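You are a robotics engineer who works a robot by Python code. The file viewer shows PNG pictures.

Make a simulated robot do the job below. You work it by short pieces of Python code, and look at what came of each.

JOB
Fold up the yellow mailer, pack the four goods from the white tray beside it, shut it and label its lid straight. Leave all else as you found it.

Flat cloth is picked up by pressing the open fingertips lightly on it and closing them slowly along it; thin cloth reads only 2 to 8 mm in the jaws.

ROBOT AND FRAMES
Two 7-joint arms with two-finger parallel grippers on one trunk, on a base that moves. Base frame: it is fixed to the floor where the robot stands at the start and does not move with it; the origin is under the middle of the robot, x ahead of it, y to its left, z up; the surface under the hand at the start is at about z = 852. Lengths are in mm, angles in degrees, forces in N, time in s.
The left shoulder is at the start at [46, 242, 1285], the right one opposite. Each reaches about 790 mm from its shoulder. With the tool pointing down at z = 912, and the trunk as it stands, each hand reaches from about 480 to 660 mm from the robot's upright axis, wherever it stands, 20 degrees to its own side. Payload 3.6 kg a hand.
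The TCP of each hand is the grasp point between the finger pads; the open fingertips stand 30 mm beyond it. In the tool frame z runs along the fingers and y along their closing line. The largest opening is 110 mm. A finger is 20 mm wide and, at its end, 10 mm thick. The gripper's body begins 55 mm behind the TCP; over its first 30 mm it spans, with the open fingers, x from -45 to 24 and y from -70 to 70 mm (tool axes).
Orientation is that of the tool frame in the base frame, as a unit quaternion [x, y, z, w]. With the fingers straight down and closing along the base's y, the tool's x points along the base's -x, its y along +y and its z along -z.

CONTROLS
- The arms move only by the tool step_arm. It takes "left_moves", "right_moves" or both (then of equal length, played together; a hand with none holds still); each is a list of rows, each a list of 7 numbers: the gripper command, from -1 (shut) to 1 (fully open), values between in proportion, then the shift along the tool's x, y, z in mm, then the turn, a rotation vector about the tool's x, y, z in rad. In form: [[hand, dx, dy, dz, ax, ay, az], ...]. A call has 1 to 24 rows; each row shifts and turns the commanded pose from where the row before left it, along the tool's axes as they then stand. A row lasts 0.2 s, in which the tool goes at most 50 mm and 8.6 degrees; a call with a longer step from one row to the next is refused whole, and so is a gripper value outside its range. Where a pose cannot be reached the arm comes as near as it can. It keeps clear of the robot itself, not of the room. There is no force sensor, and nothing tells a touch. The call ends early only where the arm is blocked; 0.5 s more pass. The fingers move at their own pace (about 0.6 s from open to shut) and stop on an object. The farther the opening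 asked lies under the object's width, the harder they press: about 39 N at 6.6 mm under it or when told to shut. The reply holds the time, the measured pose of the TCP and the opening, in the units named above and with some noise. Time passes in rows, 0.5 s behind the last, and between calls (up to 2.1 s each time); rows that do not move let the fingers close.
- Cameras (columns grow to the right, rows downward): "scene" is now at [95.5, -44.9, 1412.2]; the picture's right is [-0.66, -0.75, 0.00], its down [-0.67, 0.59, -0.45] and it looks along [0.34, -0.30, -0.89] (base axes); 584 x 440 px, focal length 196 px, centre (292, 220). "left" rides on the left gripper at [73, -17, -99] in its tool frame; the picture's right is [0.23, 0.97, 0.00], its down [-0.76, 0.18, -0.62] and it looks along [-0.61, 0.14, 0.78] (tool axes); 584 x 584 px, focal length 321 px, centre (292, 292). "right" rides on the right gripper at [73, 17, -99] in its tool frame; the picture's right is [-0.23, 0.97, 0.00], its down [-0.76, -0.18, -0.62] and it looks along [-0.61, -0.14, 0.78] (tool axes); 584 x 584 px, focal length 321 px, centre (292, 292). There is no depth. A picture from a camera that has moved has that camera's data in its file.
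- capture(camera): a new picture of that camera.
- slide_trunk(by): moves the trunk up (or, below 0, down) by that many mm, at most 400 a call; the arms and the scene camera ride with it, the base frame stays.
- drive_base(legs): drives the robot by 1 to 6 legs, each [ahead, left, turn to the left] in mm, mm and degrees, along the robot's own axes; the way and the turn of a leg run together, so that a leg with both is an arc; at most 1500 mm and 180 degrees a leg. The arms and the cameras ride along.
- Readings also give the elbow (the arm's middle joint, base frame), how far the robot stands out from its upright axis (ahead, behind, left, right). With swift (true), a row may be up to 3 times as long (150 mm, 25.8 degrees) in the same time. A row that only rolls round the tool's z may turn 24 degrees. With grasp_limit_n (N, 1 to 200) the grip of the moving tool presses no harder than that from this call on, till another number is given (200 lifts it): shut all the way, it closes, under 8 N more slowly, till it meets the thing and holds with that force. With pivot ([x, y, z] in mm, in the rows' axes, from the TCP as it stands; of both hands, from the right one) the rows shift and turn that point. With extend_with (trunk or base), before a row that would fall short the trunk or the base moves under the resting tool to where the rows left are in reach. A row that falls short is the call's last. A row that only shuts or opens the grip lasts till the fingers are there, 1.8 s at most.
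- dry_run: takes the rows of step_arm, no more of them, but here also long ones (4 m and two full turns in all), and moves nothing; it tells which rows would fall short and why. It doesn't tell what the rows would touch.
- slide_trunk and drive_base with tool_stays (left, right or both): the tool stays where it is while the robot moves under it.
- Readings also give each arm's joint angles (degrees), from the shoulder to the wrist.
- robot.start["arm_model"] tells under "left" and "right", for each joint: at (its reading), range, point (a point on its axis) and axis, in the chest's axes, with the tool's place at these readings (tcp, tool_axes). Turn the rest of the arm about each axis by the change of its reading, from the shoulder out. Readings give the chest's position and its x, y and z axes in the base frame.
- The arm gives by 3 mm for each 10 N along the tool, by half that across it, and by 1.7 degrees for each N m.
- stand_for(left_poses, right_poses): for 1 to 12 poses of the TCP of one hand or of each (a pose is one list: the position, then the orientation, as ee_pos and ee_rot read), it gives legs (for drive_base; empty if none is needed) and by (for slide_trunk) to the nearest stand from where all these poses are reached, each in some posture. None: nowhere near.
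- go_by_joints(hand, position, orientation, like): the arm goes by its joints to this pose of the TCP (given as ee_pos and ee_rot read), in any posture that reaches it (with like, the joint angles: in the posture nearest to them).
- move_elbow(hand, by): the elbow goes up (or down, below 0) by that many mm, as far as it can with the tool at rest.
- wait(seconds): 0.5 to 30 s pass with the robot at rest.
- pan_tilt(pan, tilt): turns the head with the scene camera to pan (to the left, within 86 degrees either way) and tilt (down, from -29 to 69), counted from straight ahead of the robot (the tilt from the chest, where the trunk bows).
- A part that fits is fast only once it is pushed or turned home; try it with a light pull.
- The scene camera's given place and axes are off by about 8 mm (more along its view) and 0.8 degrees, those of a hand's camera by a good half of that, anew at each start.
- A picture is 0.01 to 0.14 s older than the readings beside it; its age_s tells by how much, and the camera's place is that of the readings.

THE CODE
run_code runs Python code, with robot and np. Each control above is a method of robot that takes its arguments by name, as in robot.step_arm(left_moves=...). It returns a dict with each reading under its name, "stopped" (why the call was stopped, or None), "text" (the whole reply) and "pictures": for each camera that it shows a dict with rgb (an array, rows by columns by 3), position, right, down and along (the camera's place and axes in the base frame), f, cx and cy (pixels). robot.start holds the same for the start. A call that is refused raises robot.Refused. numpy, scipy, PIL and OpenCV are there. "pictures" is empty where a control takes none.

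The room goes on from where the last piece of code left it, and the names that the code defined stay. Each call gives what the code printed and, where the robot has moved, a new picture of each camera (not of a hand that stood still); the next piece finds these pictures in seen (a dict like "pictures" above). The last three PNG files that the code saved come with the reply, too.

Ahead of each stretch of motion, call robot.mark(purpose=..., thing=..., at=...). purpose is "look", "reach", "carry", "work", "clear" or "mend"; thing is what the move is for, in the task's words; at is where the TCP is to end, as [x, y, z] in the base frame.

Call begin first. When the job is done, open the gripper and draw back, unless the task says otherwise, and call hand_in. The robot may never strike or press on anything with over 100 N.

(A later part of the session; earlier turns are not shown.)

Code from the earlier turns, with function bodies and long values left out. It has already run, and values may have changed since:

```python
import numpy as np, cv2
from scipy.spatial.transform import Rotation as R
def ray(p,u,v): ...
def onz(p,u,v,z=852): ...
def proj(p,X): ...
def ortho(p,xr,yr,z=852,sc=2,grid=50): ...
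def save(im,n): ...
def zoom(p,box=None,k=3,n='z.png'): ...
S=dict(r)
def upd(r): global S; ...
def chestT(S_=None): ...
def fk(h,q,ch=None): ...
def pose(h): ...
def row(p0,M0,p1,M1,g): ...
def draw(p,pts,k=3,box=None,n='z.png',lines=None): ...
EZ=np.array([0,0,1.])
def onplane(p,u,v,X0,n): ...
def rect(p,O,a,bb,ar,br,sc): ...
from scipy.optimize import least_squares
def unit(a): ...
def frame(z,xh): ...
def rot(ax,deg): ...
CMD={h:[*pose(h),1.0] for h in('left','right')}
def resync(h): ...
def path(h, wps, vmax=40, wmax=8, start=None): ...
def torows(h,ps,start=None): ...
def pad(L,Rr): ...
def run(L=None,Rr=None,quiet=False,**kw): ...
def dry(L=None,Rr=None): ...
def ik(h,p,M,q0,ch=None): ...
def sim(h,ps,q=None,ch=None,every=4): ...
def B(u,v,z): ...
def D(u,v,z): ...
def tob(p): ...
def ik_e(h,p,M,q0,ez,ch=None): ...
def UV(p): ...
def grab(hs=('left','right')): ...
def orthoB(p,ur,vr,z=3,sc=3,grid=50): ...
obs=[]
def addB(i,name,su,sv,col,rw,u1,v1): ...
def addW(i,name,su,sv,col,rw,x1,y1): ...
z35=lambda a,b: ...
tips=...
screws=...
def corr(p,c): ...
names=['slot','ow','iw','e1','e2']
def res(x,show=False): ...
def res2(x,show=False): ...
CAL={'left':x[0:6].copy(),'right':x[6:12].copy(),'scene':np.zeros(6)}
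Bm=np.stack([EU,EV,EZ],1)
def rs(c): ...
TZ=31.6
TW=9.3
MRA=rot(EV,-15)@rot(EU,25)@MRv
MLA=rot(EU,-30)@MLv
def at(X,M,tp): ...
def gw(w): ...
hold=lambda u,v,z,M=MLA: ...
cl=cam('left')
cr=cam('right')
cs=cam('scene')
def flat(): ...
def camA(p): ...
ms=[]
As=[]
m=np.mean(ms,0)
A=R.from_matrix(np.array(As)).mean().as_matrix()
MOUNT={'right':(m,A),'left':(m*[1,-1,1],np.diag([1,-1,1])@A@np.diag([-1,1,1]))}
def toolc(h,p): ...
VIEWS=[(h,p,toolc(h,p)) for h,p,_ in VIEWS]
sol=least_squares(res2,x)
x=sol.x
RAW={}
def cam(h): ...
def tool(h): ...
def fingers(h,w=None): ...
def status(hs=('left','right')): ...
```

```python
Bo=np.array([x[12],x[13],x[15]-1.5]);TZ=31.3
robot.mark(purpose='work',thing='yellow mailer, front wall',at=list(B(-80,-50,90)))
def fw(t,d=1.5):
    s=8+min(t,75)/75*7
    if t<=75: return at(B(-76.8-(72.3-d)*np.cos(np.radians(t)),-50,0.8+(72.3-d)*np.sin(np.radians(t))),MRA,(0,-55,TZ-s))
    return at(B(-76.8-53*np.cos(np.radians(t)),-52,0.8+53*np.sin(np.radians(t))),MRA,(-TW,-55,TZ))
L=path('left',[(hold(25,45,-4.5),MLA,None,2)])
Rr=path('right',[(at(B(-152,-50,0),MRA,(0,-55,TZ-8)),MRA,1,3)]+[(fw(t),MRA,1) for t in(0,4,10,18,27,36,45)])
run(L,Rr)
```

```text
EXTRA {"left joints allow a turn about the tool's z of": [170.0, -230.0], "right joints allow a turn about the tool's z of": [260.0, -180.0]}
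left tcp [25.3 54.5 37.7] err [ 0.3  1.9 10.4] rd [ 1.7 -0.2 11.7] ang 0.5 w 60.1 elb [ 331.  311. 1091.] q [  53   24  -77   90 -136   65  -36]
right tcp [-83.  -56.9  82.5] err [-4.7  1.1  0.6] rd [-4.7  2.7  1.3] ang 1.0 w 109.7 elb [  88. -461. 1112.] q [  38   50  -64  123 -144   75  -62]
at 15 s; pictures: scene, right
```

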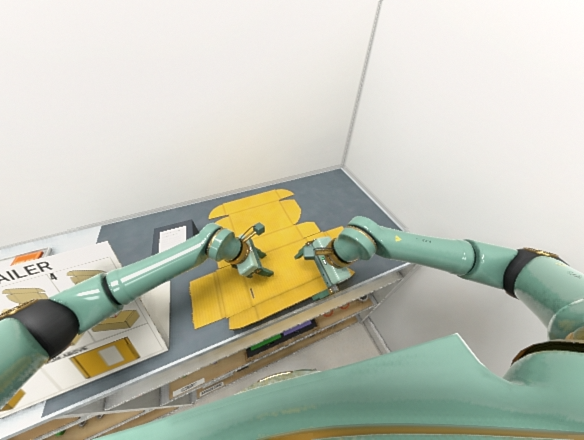

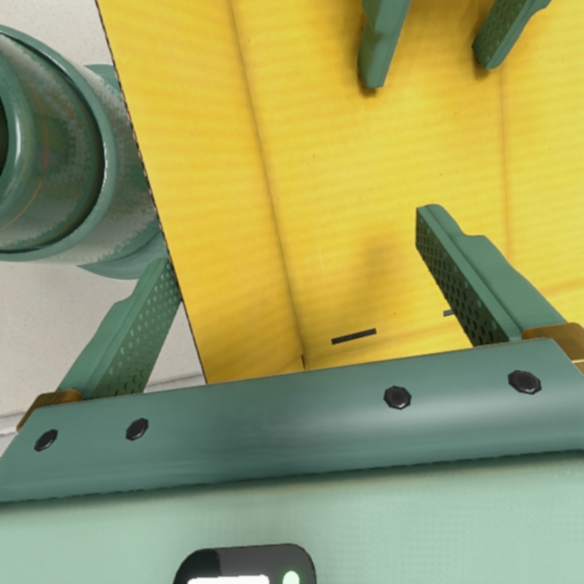

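```python
def corr(p,c):
    A=camA(p);A2=A@R.from_rotvec(np.radians(c[3:6])).as_matrix()
    q=dict(p);q['position']=np.array(p['position'])+A@c[:3];q['right'],q['down'],q['along']=A2.T
    if len(c)>6:q['f']=p['f']*(1+c[6]/100)
    return q
def res3(x,zs,fs,show=False):
    cam_={'left':np.r_[x[0:6],x[33]],'right':np.r_[x[6:12],x[34]]};o=np.array([x[12],x[13],x[15]]);Rb=rot(EZ,x[14]);d=x[16:26].reshape(5,2);out=[]
    off=x[35:53].reshape(6,3)
    for i,n,su,sv,uv in obs:
        k=names.index(n);X=o+off[i]+Rb@np.array([su*d[k,0],sv*d[k,1],0])
        e=proj(corr(VIEWS[i][1],cam_[VIEWS[i][0]]),X)-uv;out+=list(e/0.4)
    for h,i in(('left',0),('right',1)):
        pc=corr(VIEWS[i][1],cam_[h]);p,M=VIEWS[i][2]
        for sx,sy,uv in tips[h]: out+=list((proj(pc,p+M@np.array([sx*x[26],sy*x[31],x[32]]))-uv)/0.5)
        for y,uv in zip([-x[27],-x[28],x[28],x[27]],screws[h]): out+=list((proj(pc,p+M@np.array([x[29],y,x[30]]))-uv)/0.5)
        out+=list(cam_[h][:3]/[3,3,5])+list(cam_[h][3:6]/.4)
    out+=[(x[15]-854)/zs,(x[29]-24)/5,(x[31]-55)/.3,(x[32]-30)/1,x[33]/fs,x[34]/fs]+list(off.ravel()/1.0)
    return np.array(out)
for zs,fs in((5,.01),(.3,.01),(5,2),(.3,2)):
    sol=least_squares(res3,np.r_[x[:33],np.zeros(20)],args=(zs,fs));print(zs,fs,round(sol.cost,1),sol.x.round(2))
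cr=cam('right');cl=cam('left')
draw(cr,[],k=2.5,box=(0,0,584,420),n='a.png',lines=fingers('left')+fingers('right')+flat())
draw(cl,[],k=2.5,box=(0,0,584,420),n='b.png',lines=fingers('left')+fingers('right')+flat())
```

```text
5 0.01 21.1 [  -4.97    1.69   -6.42   -0.2     0.04   -0.03    0.21   -3.53    2.56   -0.07    0.08   -0.32  367.56 -195.98  -13.13  852.     40.52  111.84
   78.01  195.56   70.76  276.06  131.48  187.46  144.19  162.55    9.31   44.82   24.6    23.11  -62.95   55.04   29.93   -0.      0.      0.58
   -0.63   -0.27    0.28   -0.44   -0.31   -0.      0.      0.     -1.4     0.33    0.55    0.33    1.18   -0.62    0.21   -0.45    0.57]
0.3 0.01 21.9 [  -4.95    2.08   -7.32   -0.2     0.02   -0.03    0.2    -3.15    1.7    -0.07    0.08   -0.32  367.02 -196.08  -13.13  853.93   40.38  111.53
   77.75  194.96   70.51  275.18  131.02  186.9   143.68  162.07    9.34   44.94   24.66   23.21  -63.77   55.21   29.43   -0.      0.      0.74
   -0.23   -0.42    0.03   -0.78   -0.44    0.     -0.     -0.     -1.19    0.28    0.46    0.36    1.38   -0.87    0.07   -0.65    0.45]
5 2 19.3 [  -4.94    1.75   -6.11   -0.18    0.03   -0.04    0.13   -3.45    2.34   -0.02    0.1    -0.34  367.38 -196.01  -13.11  852.14   40.44  111.79
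   77.86  195.4    70.63  275.8   131.29  187.3   143.93  162.42    9.3    44.73   24.55   23.16  -63.     55.02   29.97   -0.33    0.37    0.46
   -0.6     0.21    0.38   -0.55   -0.63   -0.      0.      0.     -1.25    0.28    0.38    0.13    1.27   -0.22    0.28   -0.41    0.18]
0.3 2 19.9 [  -4.94    2.16   -6.66   -0.16    0.02   -0.04    0.14   -3.06    1.77    0.      0.1    -0.34  366.84 -196.07  -13.12  853.94   40.3   111.52
   77.61  194.88   70.4   275.04  130.85  186.79  143.45  161.99    9.32   44.79   24.58   23.19  -63.68   55.16   29.51   -0.47    0.26    0.58
   -0.29    0.05    0.13   -0.85   -0.78    0.      0.      0.     -1.04    0.23    0.37    0.14    1.44   -0.46    0.19   -0.54    0.13]
at 15 s; pictures: a.png, b.png
```

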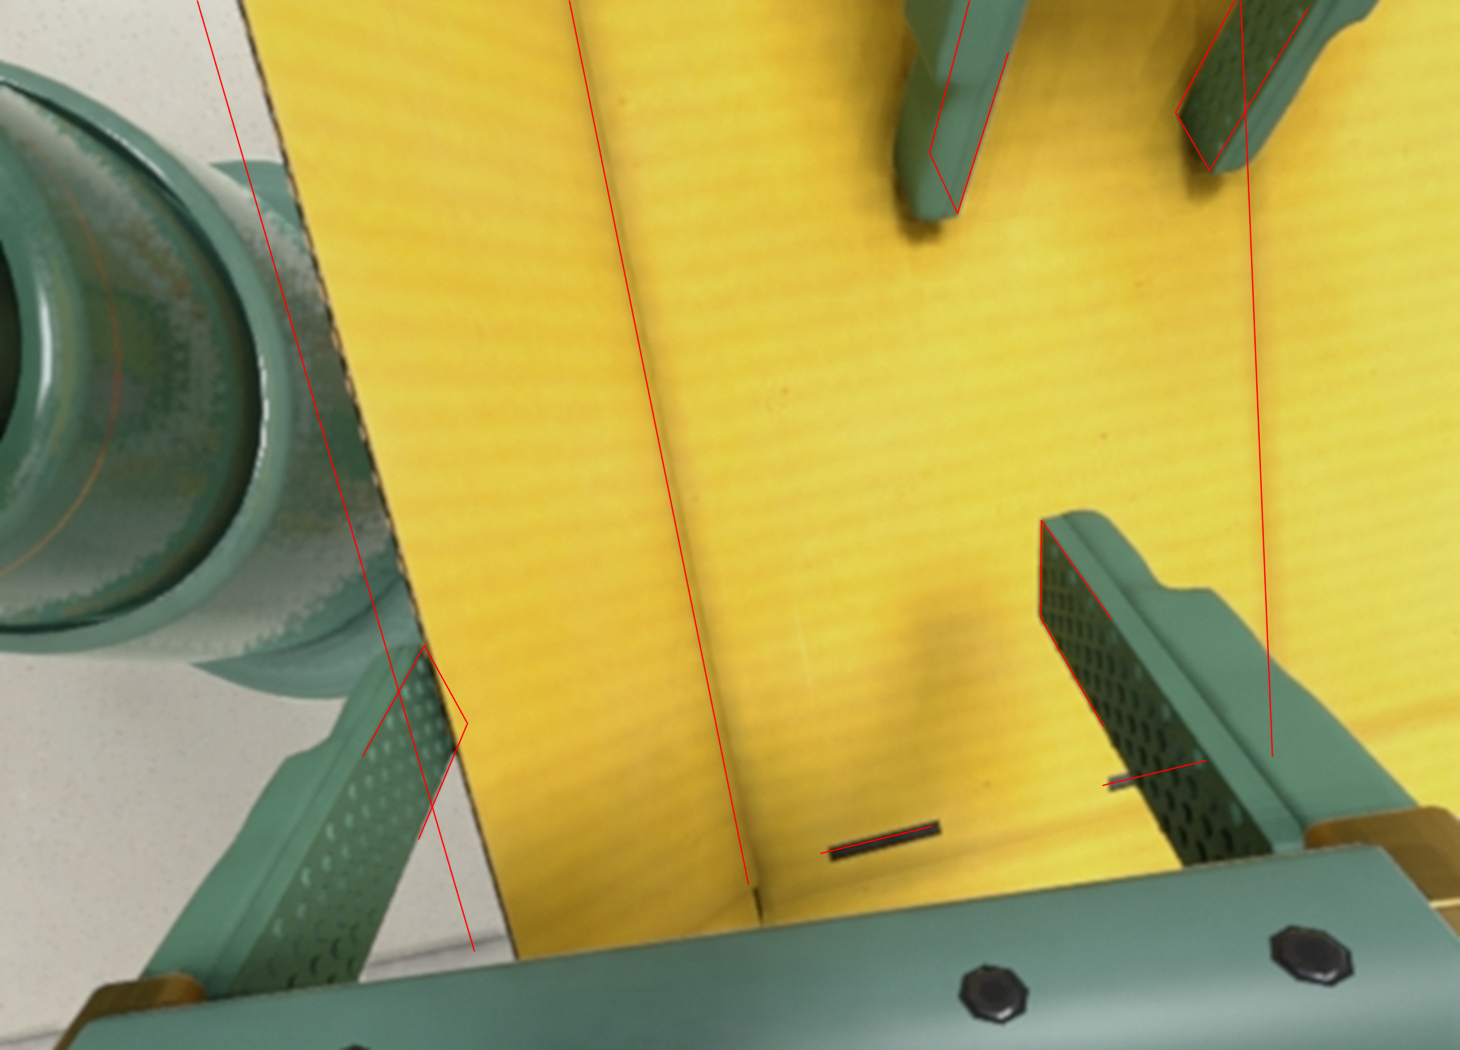

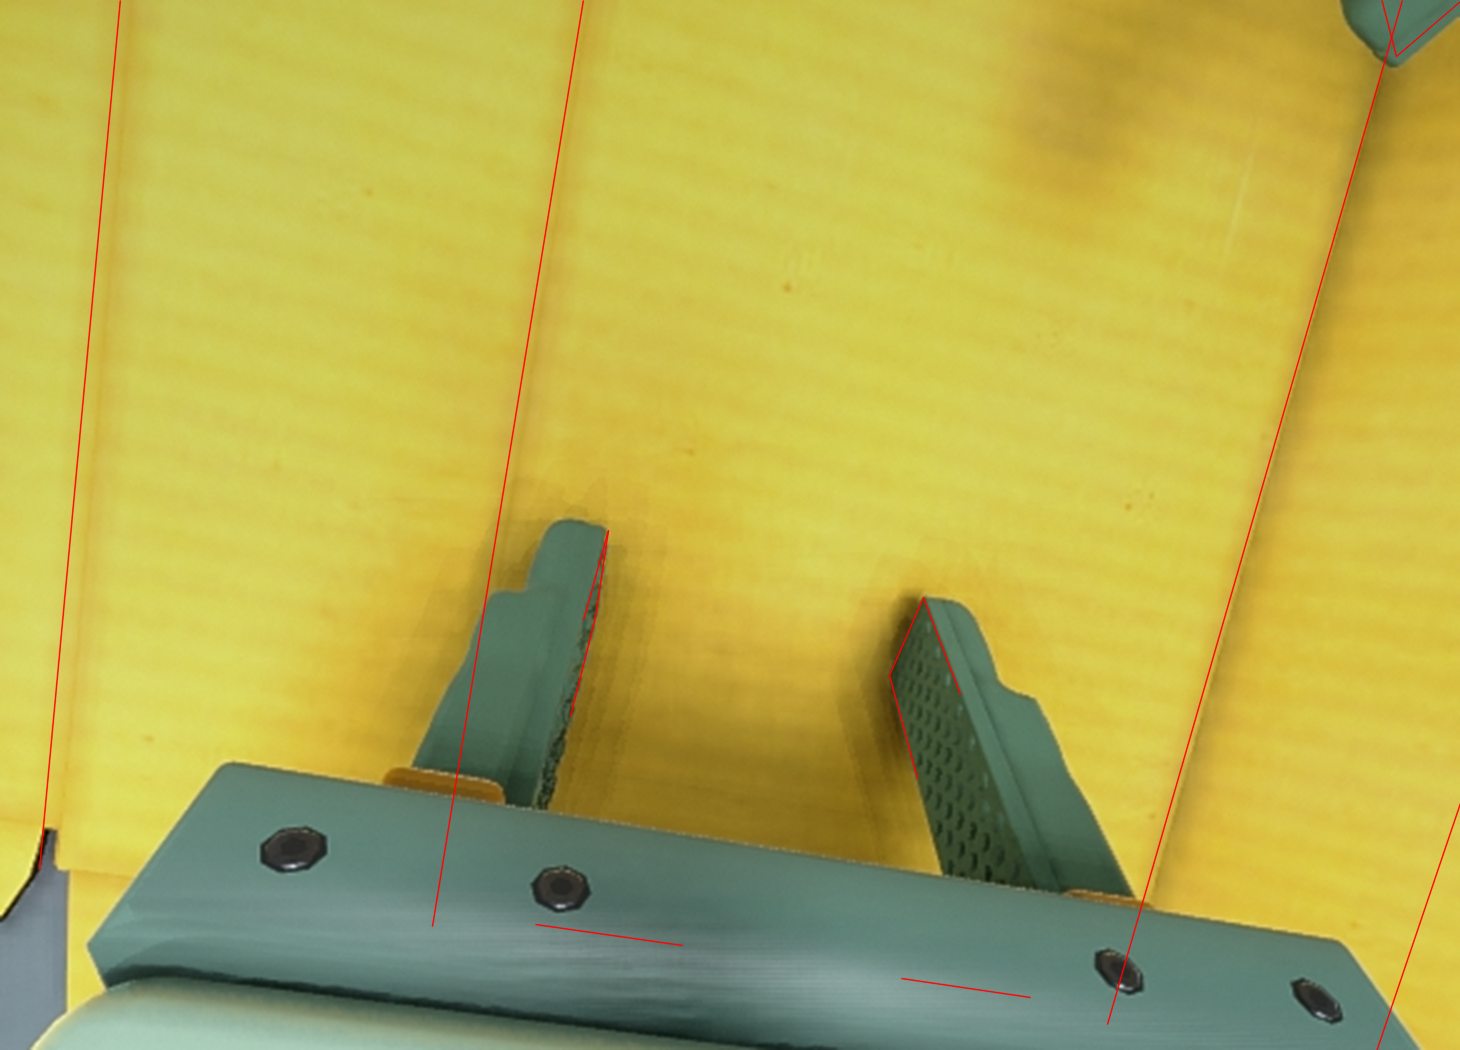

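```python
x=least_squares(res3,np.r_[x[:33],np.zeros(20)],args=(.3,.01)).x
CAL['left']=x[0:6].copy();CAL['right']=x[6:12].copy();dd=dict(zip(names,x[16:26].reshape(5,2)))
th=np.radians(x[14]);EU=np.array([np.cos(th),np.sin(th),0]);EV=np.array([-np.sin(th),np.cos(th),0])
Bo=np.array([x[12],x[13],852.2]);Bm=np.stack([EU,EV,EZ],1);TZ=30.
CAL['scene']=least_squares(rs,np.zeros(6)).x
def fw(t,d=0.5):
    s=8+min(t,75)/75*7
    if t<=75: return at(B(-76.4-(72-d)*np.cos(np.radians(t)),-50,0.8+(72-d)*np.sin(np.radians(t))),MRA,(0,-55,TZ-s))
    return at(B(-77.4-53*np.cos(np.radians(t)),-52,0.8+53*np.sin(np.radians(t))),MRA,(-TW,-55,TZ))
L=path('left',[(CMD['left'][0]+[0,0,5],None,None,1)])
Rr=path('right',[(fw(t),MRA,1) for t in(55,65,75,85,95,105,105,90,75)]+[(fw(60)+D(-4,0,0),MRA,1)])
run(L,Rr)
def panel(O,e1,e2,pts): return [O+e1*a+e2*b for a,b in pts+pts[:1]]
def fwall(t,s=-1):
    e=D(s*np.cos(np.radians(t)),0,np.sin(np.radians(t)));return panel(B(s*76.4,0,1),EV,e,[(-115.3,0),(115.3,0),(115.3,72),(-115.3,72)])
cr=cam('right');cs=cam('scene')
draw(cr,[],k=2.5,box=(0,0,584,420),n='a.png',lines=[fwall(t)[2:4] for t in(60,70,80,90,100)]+[fwall(0)[:2]])
draw(cs,[],k=6,box=(170,180,420,370),n='b.png',lines=[fwall(90)])
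```

```text
EXTRA {"left joints allow a turn about the tool's z of": [170.0, -230.0], "right joints allow a turn about the tool's z of": [260.0, -180.0]}
left tcp [28.1 53.9 32.4] err [2.1 0.4 4.2] rd [ 1.9 -0.5  6.8] ang 0.4 w 59.9 elb [ 333.  313. 1093.] q [  53   24  -78   90 -136   66  -35]
right tcp [-67.8 -56.   91.3] err [-0.9  0.9  0. ] rd [0.3 0.9 0.1] ang 0.2 w 109.7 elb [  99. -460. 1115.] q [  41   50  -63  123 -143   75  -62]
at 17 s; pictures: scene, right, a.png, b.png
```

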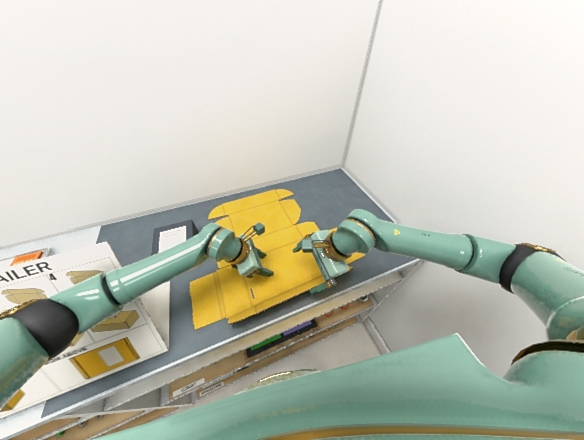

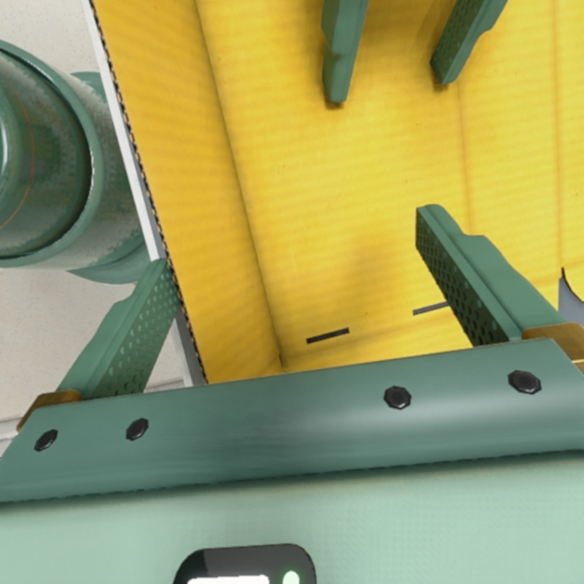

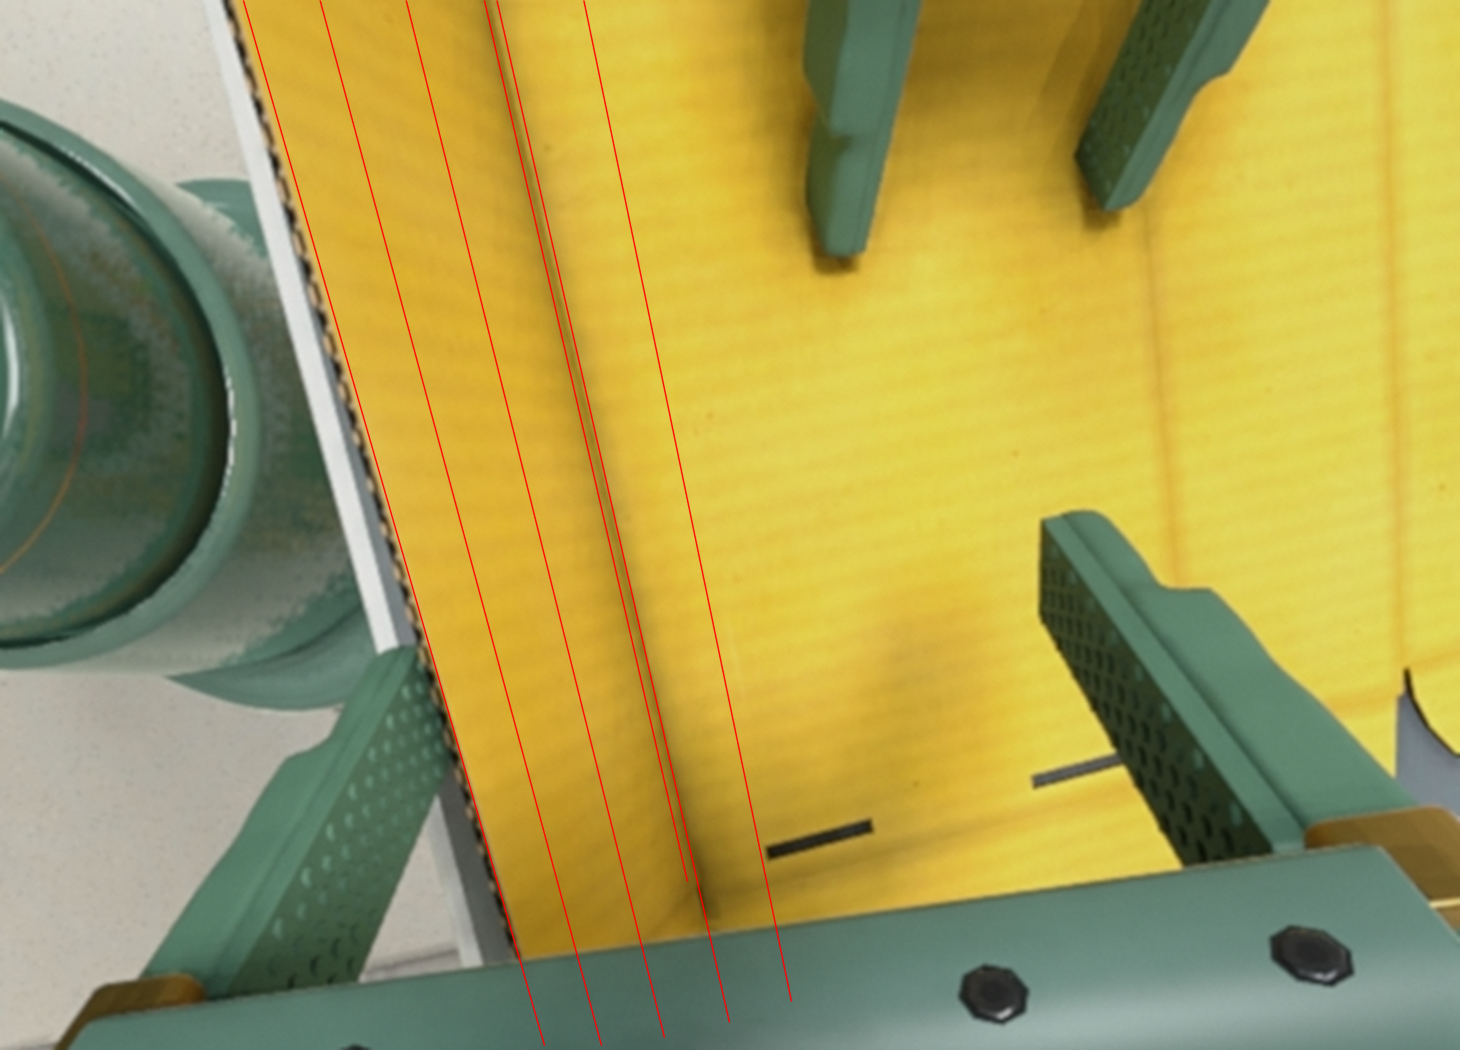

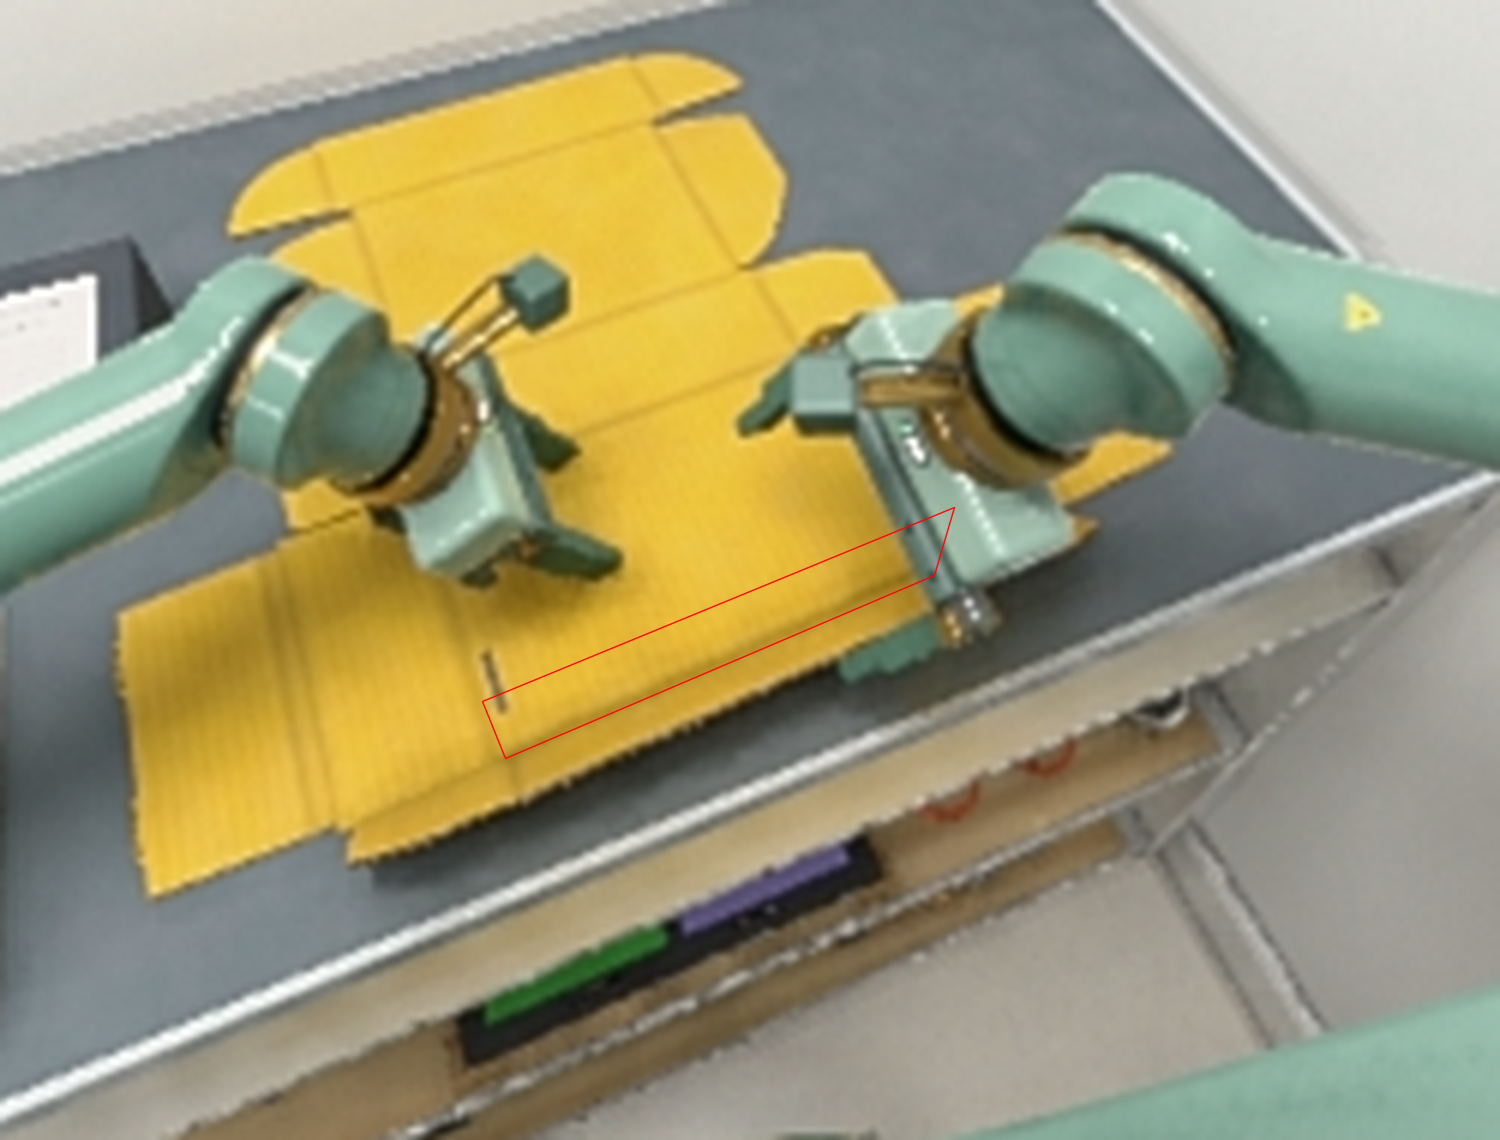

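```python
robot.mark(purpose='clear',thing='yellow mailer, front wall',at=list(fw(30)+D(-8,0,0)))
run(None,path('right',[(fw(45)+D(-5,0,0),MRA,1),(fw(30)+D(-8,0,0),MRA,1)]))
cr=cam('right');cs=cam('scene')
draw(cr,[],k=2.5,box=(0,0,584,420),n='a.png',lines=[fwall(t)[2:4] for t in(20,30,40,50,60)]+[fwall(0)[:2]])
draw(cs,[],k=6,box=(170,180,420,370),n='b.png',lines=[fwall(t)[2:4] for t in(20,40,60)])
```

```text
EXTRA {"right joints allow a turn about the tool's z of": [260.0, -180.0]}
right tcp [-97.7 -58.4  67.8] err [-0.  -0.3  0.2] rd [-2.1 -0.1 -0.7] ang 0.1 w 109.7 elb [  73. -469. 1107.] q [  35   53  -64  126 -147   71  -60]
at 18 s; pictures: scene, right, a.png, b.png
```

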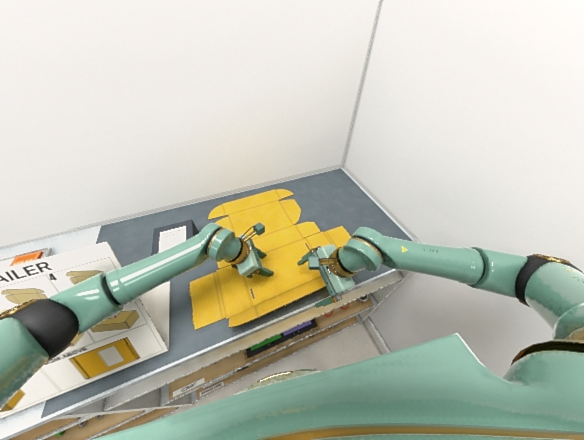

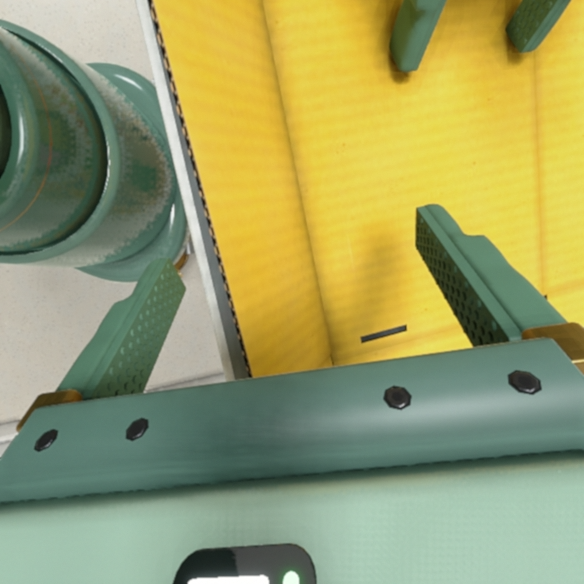

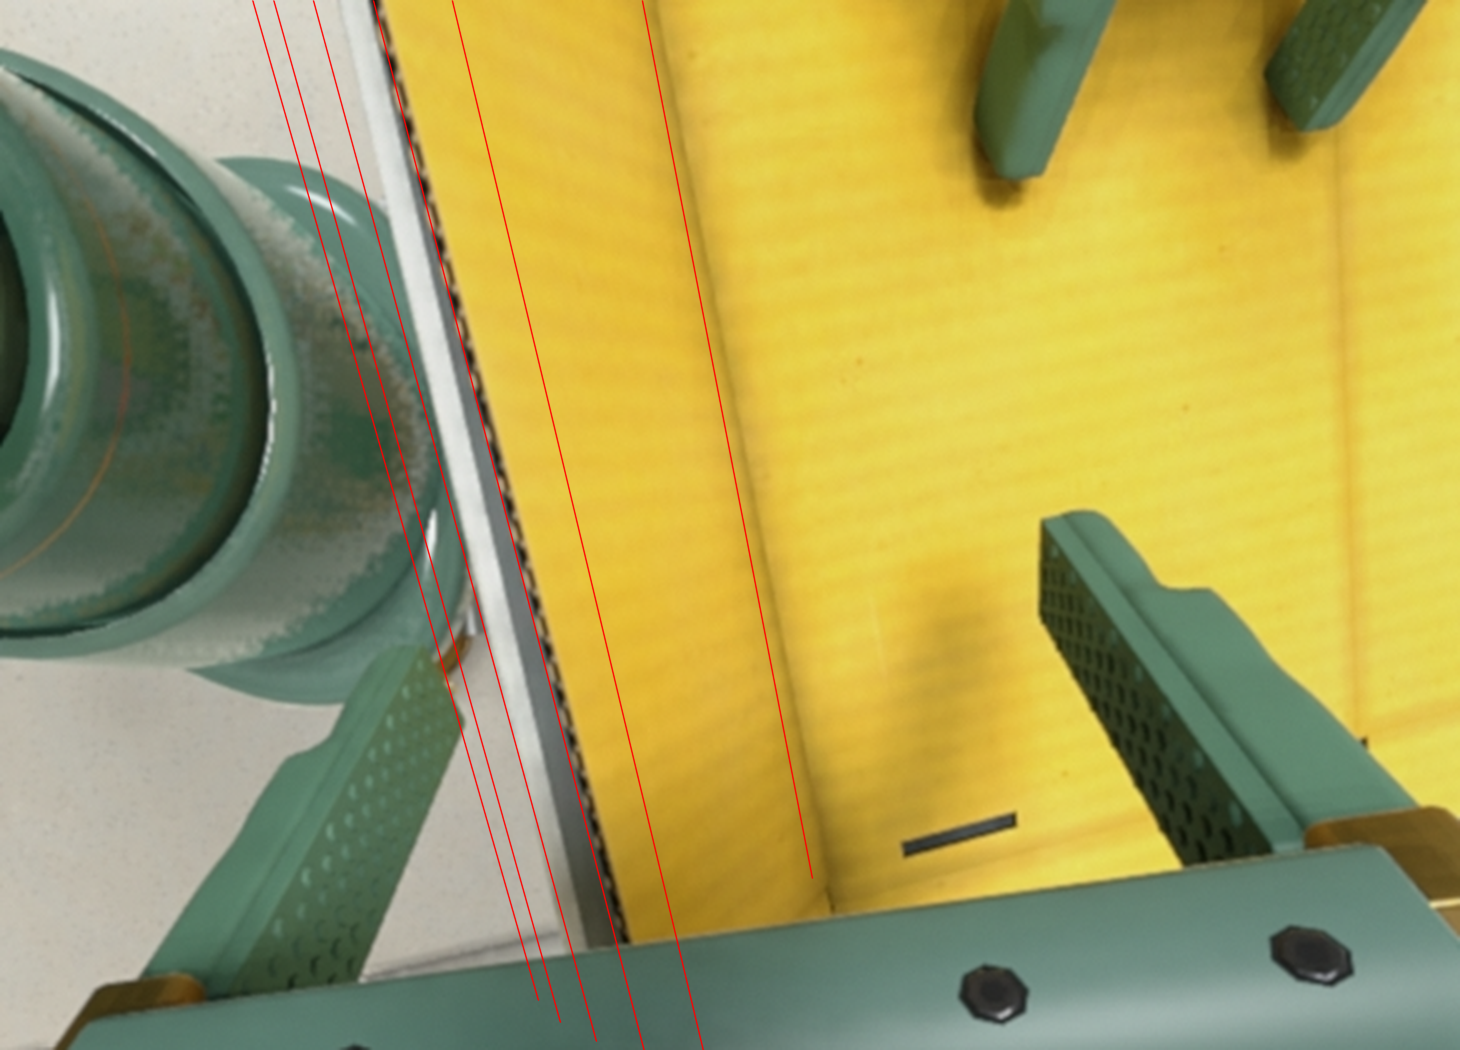

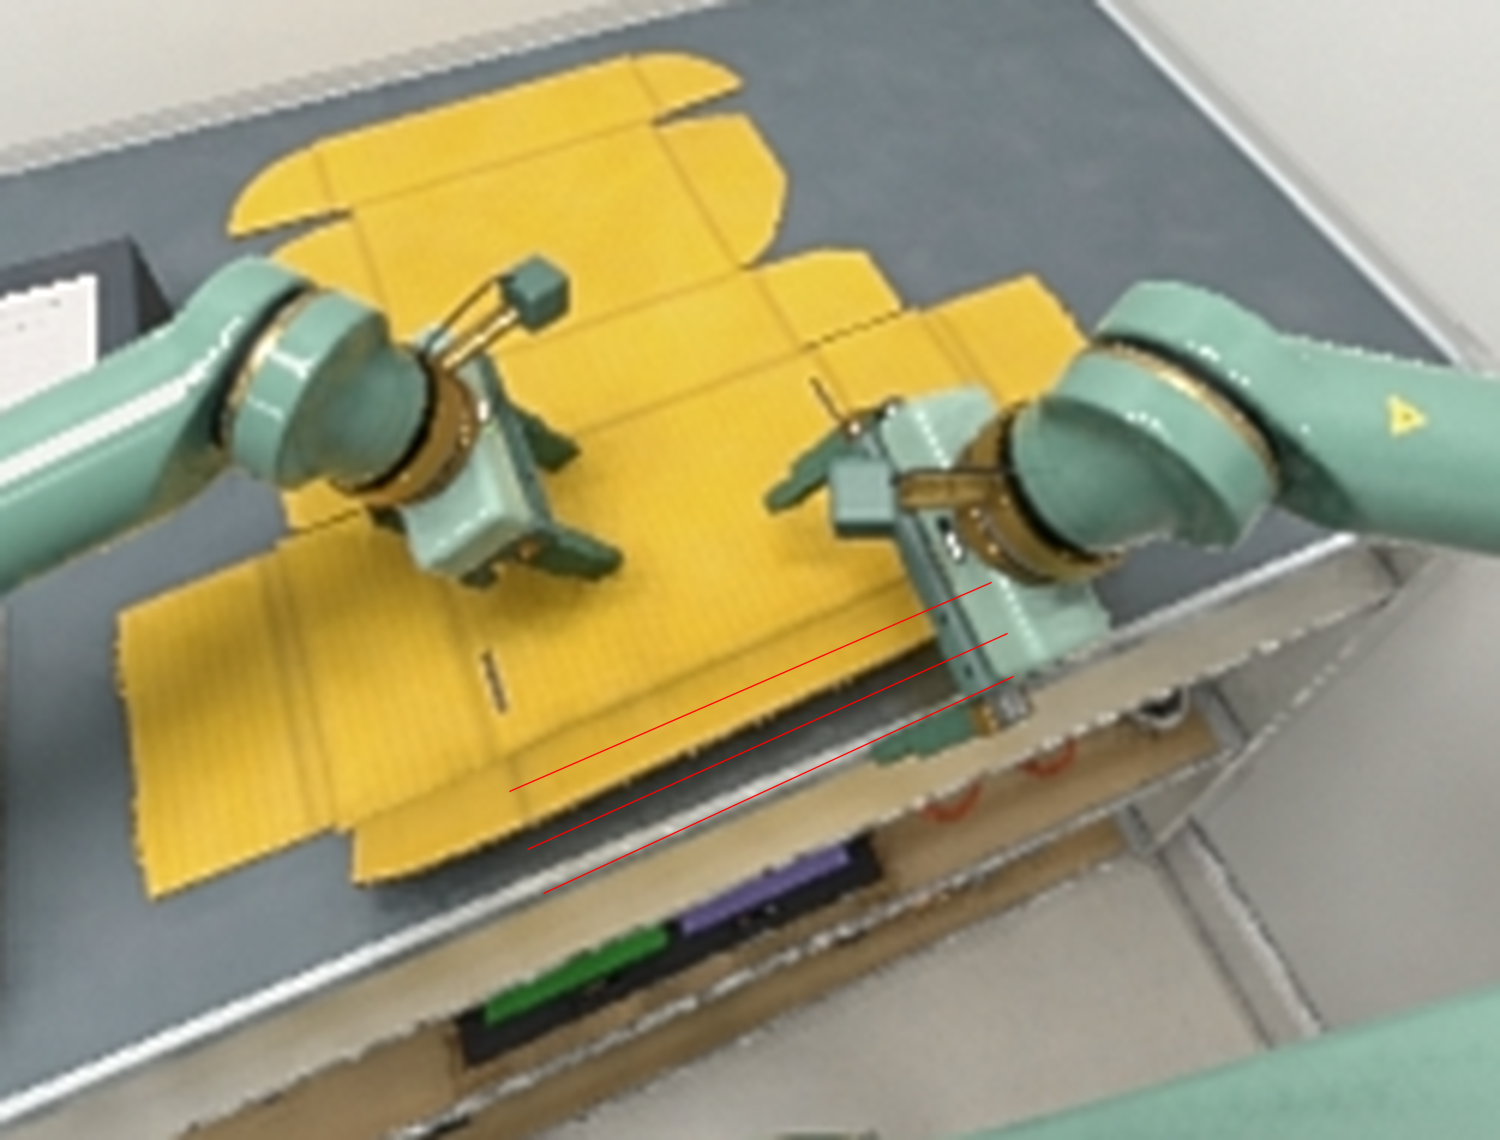

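```python
def run(L=None,Rr=None,quiet=False,**kw):
    L,Rr=pad(L,Rr);n=len(L or Rr)
    for i in range(0,n,24):
        a={}
        if L:a['left_moves']=torows('left',L[i:i+24])
        if Rr:a['right_moves']=torows('right',Rr[i:i+24])
        r=upd(robot.step_arm(**a,**kw))
        if L:CMD['left']=list(L[i:i+24][-1])
        if Rr:CMD['right']=list(Rr[i:i+24][-1])
        ex={k:v for k,v in r.items() if k not in robot.start and 'joints allow' not in k}
        if ex: print('EXTRA',ex)
        if r['stopped'] or 'short' in r['text']:
            print('STOPPED',r['stopped'],r['text']);status();raise RuntimeError('stopped')
    if not quiet: status([h for h,x in(('left',L),('right',Rr)) if x])
    return r
hold=lambda u,v,z,M=MLA: at(B(u,v,z),M,(-TW,0,TZ))
robot.mark(purpose='work',thing='yellow mailer, front wall',at=list(fw(148)))
L=path('left',[(hold(30,45,9),MLA,gw(30)),(hold(50,45,9),MLA,gw(30)),(hold(52,45,2),MLA,gw(30)),(hold(52,45,-3),MLA,gw(30))])
Rr=path('right',[(fw(40)+D(-6,0,0),MRA,1,2),(fw(50)+D(-2,0,0),MRA,1,2)]+[(fw(t),MRA,1) for t in(62,75,90,105,120,135,148,148,130,112,95,78)]+[(fw(62)+D(-4,0,0),MRA,1)])
if dry(L,Rr): run(L,Rr)
cr=cam('right');cs=cam('scene')
draw(cr,[],k=2.5,box=(0,0,584,420),n='a.png',lines=[fwall(t)[2:4] for t in(60,70,80,90,100)]+[fwall(0)[:2]])
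draw(cs,[],k=6,box=(170,180,420,370),n='b.png',lines=[fwall(t)[2:4] for t in(60,75,90)])
```

```text
dry 17 every row is in reach
left tcp [51.2 52.9 33.5] err [-0.8  0.9  5.9] rd [ 0.1 -0.5  5.6] ang 0.2 w 29.5 elb [ 339.  301. 1096.] q [  55   22  -77   84 -132   65  -41]
right tcp [-65.9 -56.4  94. ] err [-1.3  0.4  1.6] rd [-0.4  0.4  0.1] ang 0.2 w 109.7 elb [ 100. -459. 1114.] q [  41   49  -63  122 -143   76  -62]
at 22 s; pictures: scene, right, left, a.png, b.png
```

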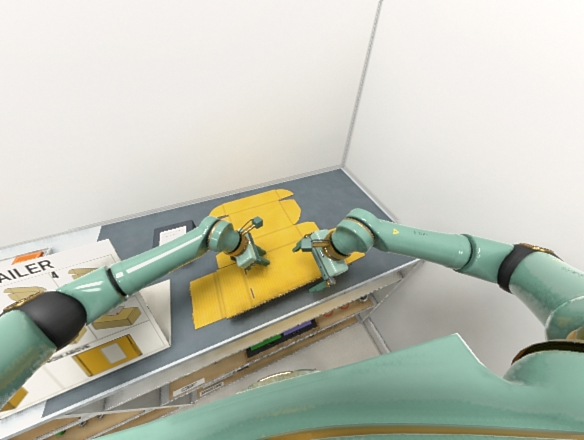

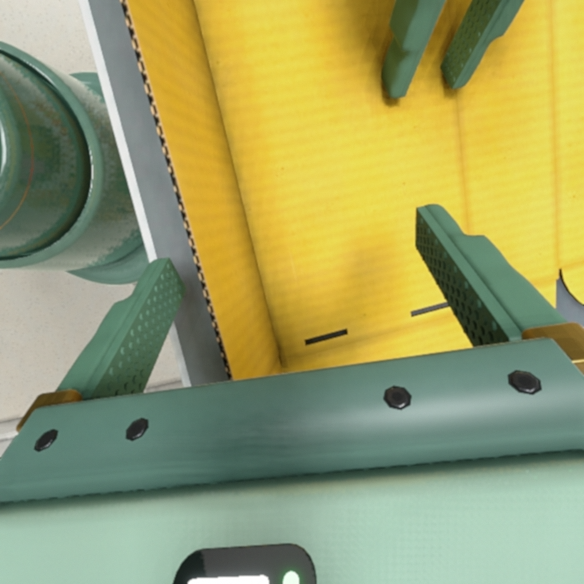

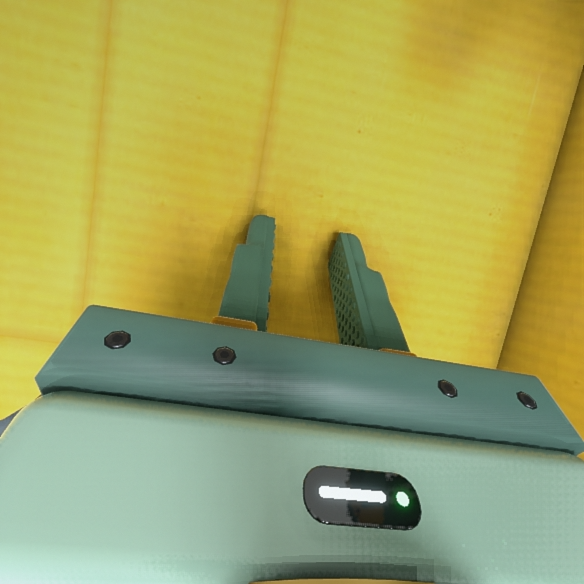

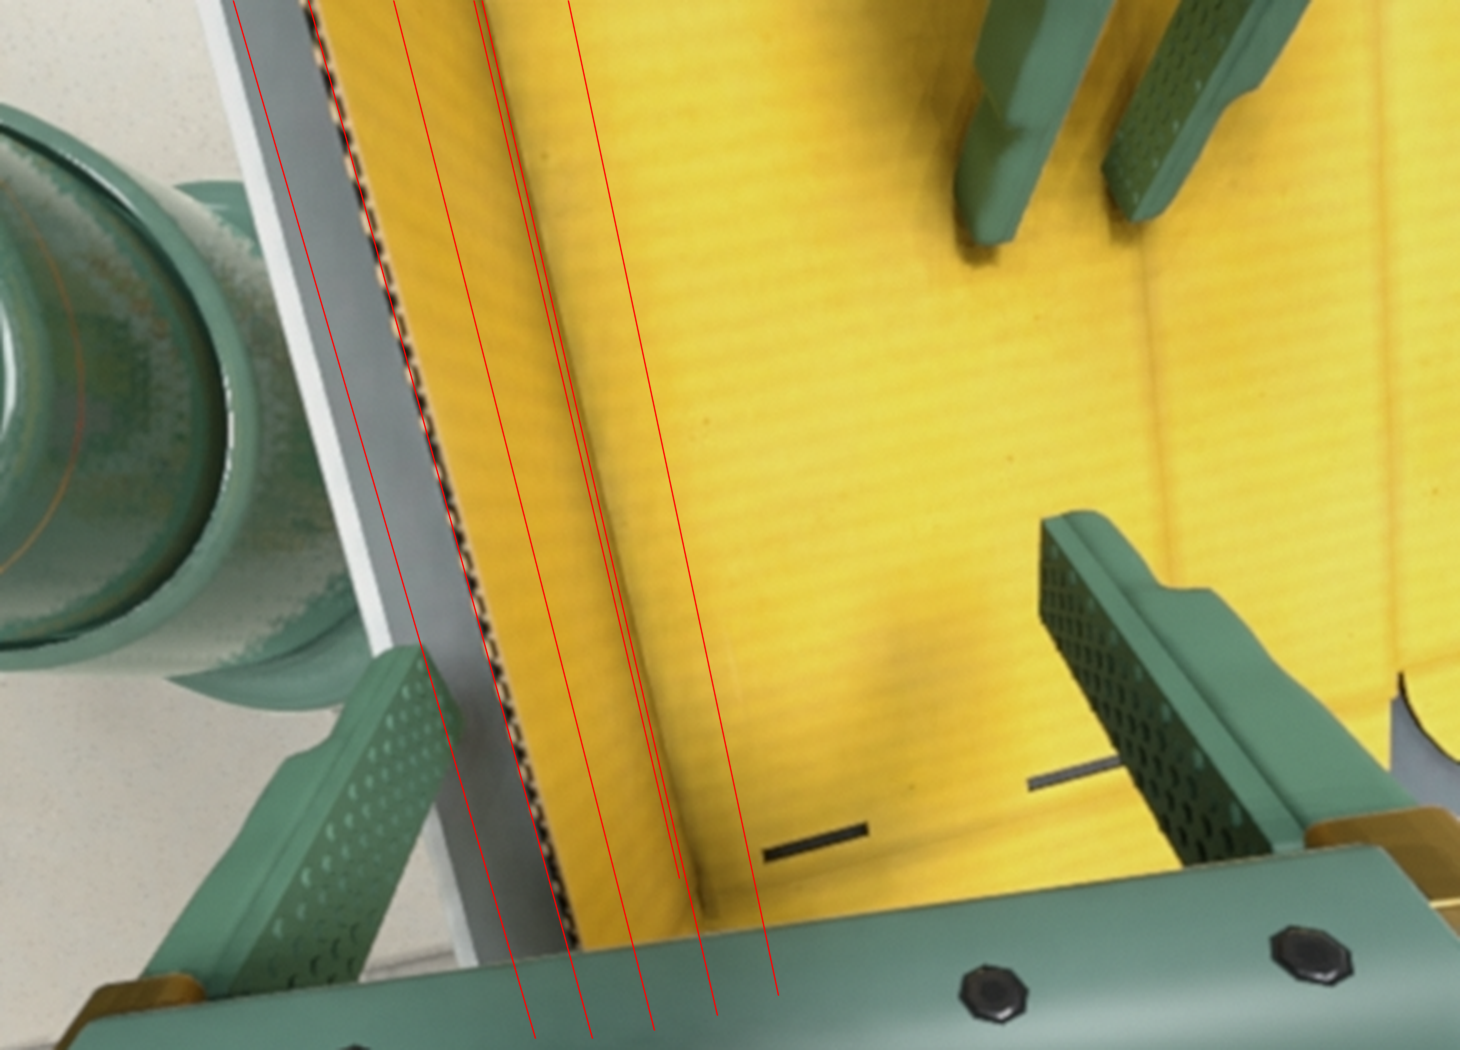

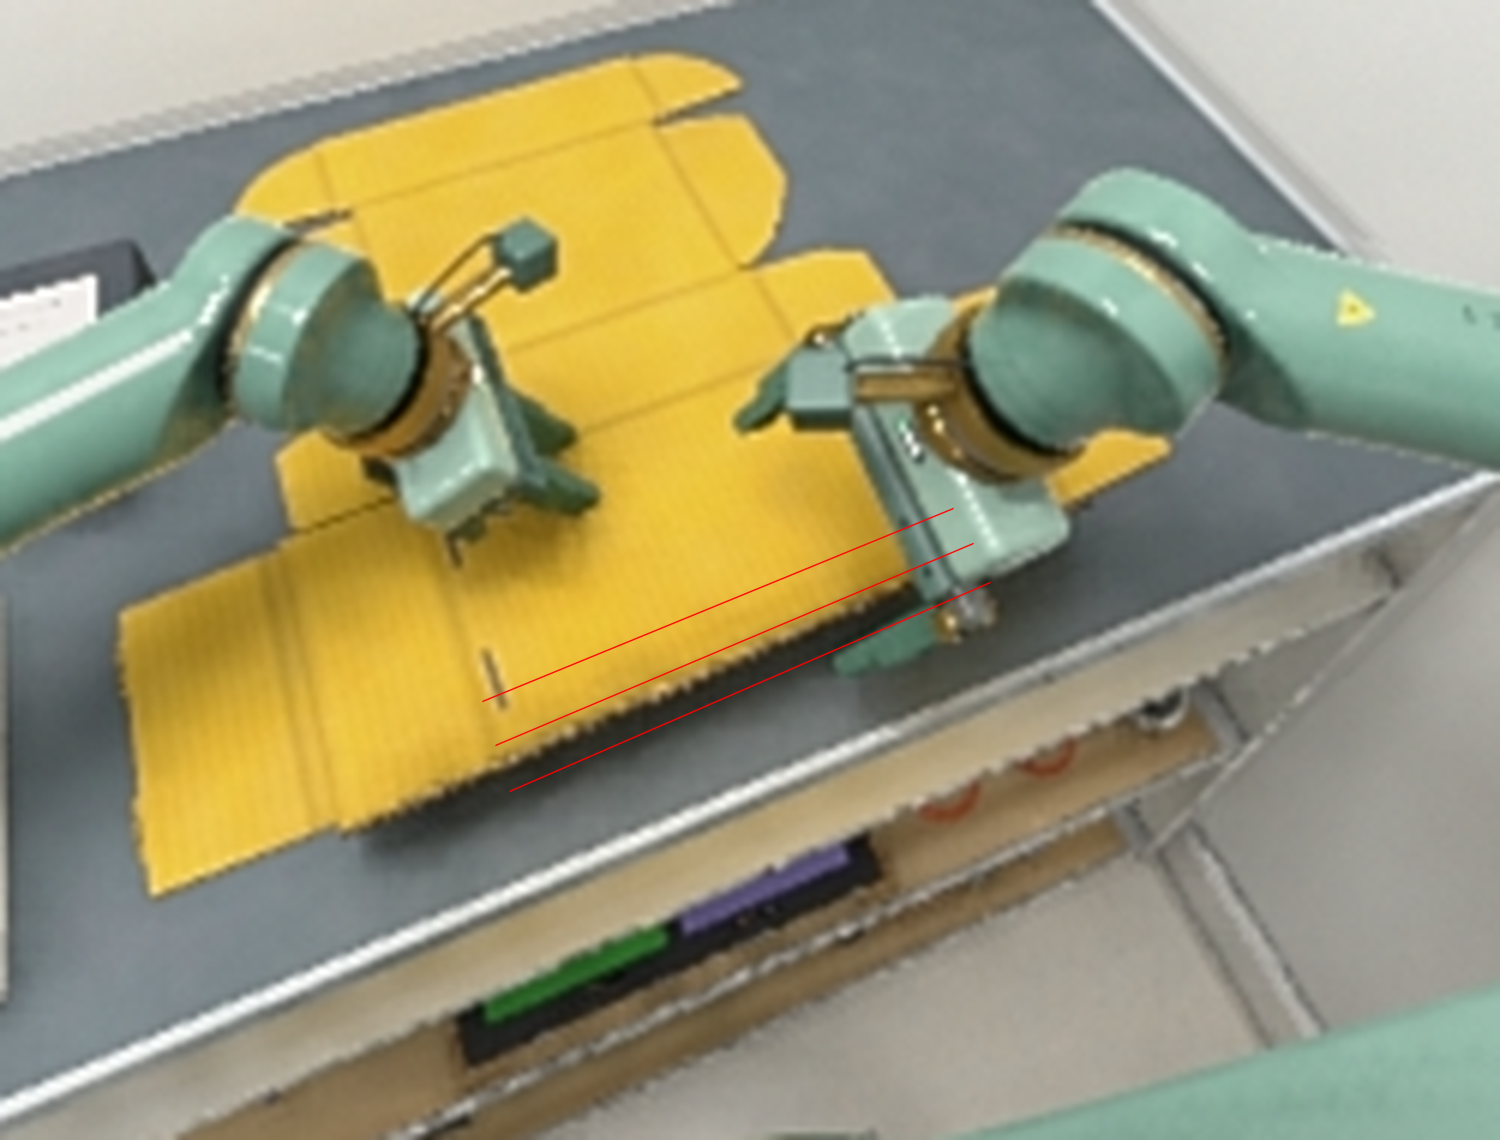

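```python
robot.mark(purpose='work',thing='yellow mailer, front wall',at=list(fw(173)))
Rr=path('right',[(fw(t),MRA,1) for t in(72,90,110,130,148,163,173)]+[(fw(173),MRA,1,8)]+[(fw(t),MRA,1) for t in(158,138,118,98,80)]+[(fw(70)+D(-8,-15,5),MRA,1)])
run(None,Rr)
cr=cam('right');cs=cam('scene')
draw(cr,[],k=2.5,box=(0,0,584,420),n='a.png',lines=[fwall(t)[2:4] for t in(70,80,90,100)]+[fwall(0)[:2]])
draw(cs,[],k=6,box=(170,180,420,370),n='b.png',lines=[fwall(t)[2:4] for t in(70,80,90)])
```

```text
right tcp [-59.2 -70.5 102.1] err [0.2 1.  1.3] rd [-0.3  1.2  1.2] ang 0.2 w 109.7 elb [  97. -468. 1120.] q [  42   51  -61  122 -140   76  -65]
at 26 s; pictures: scene, right, a.png, b.png
```

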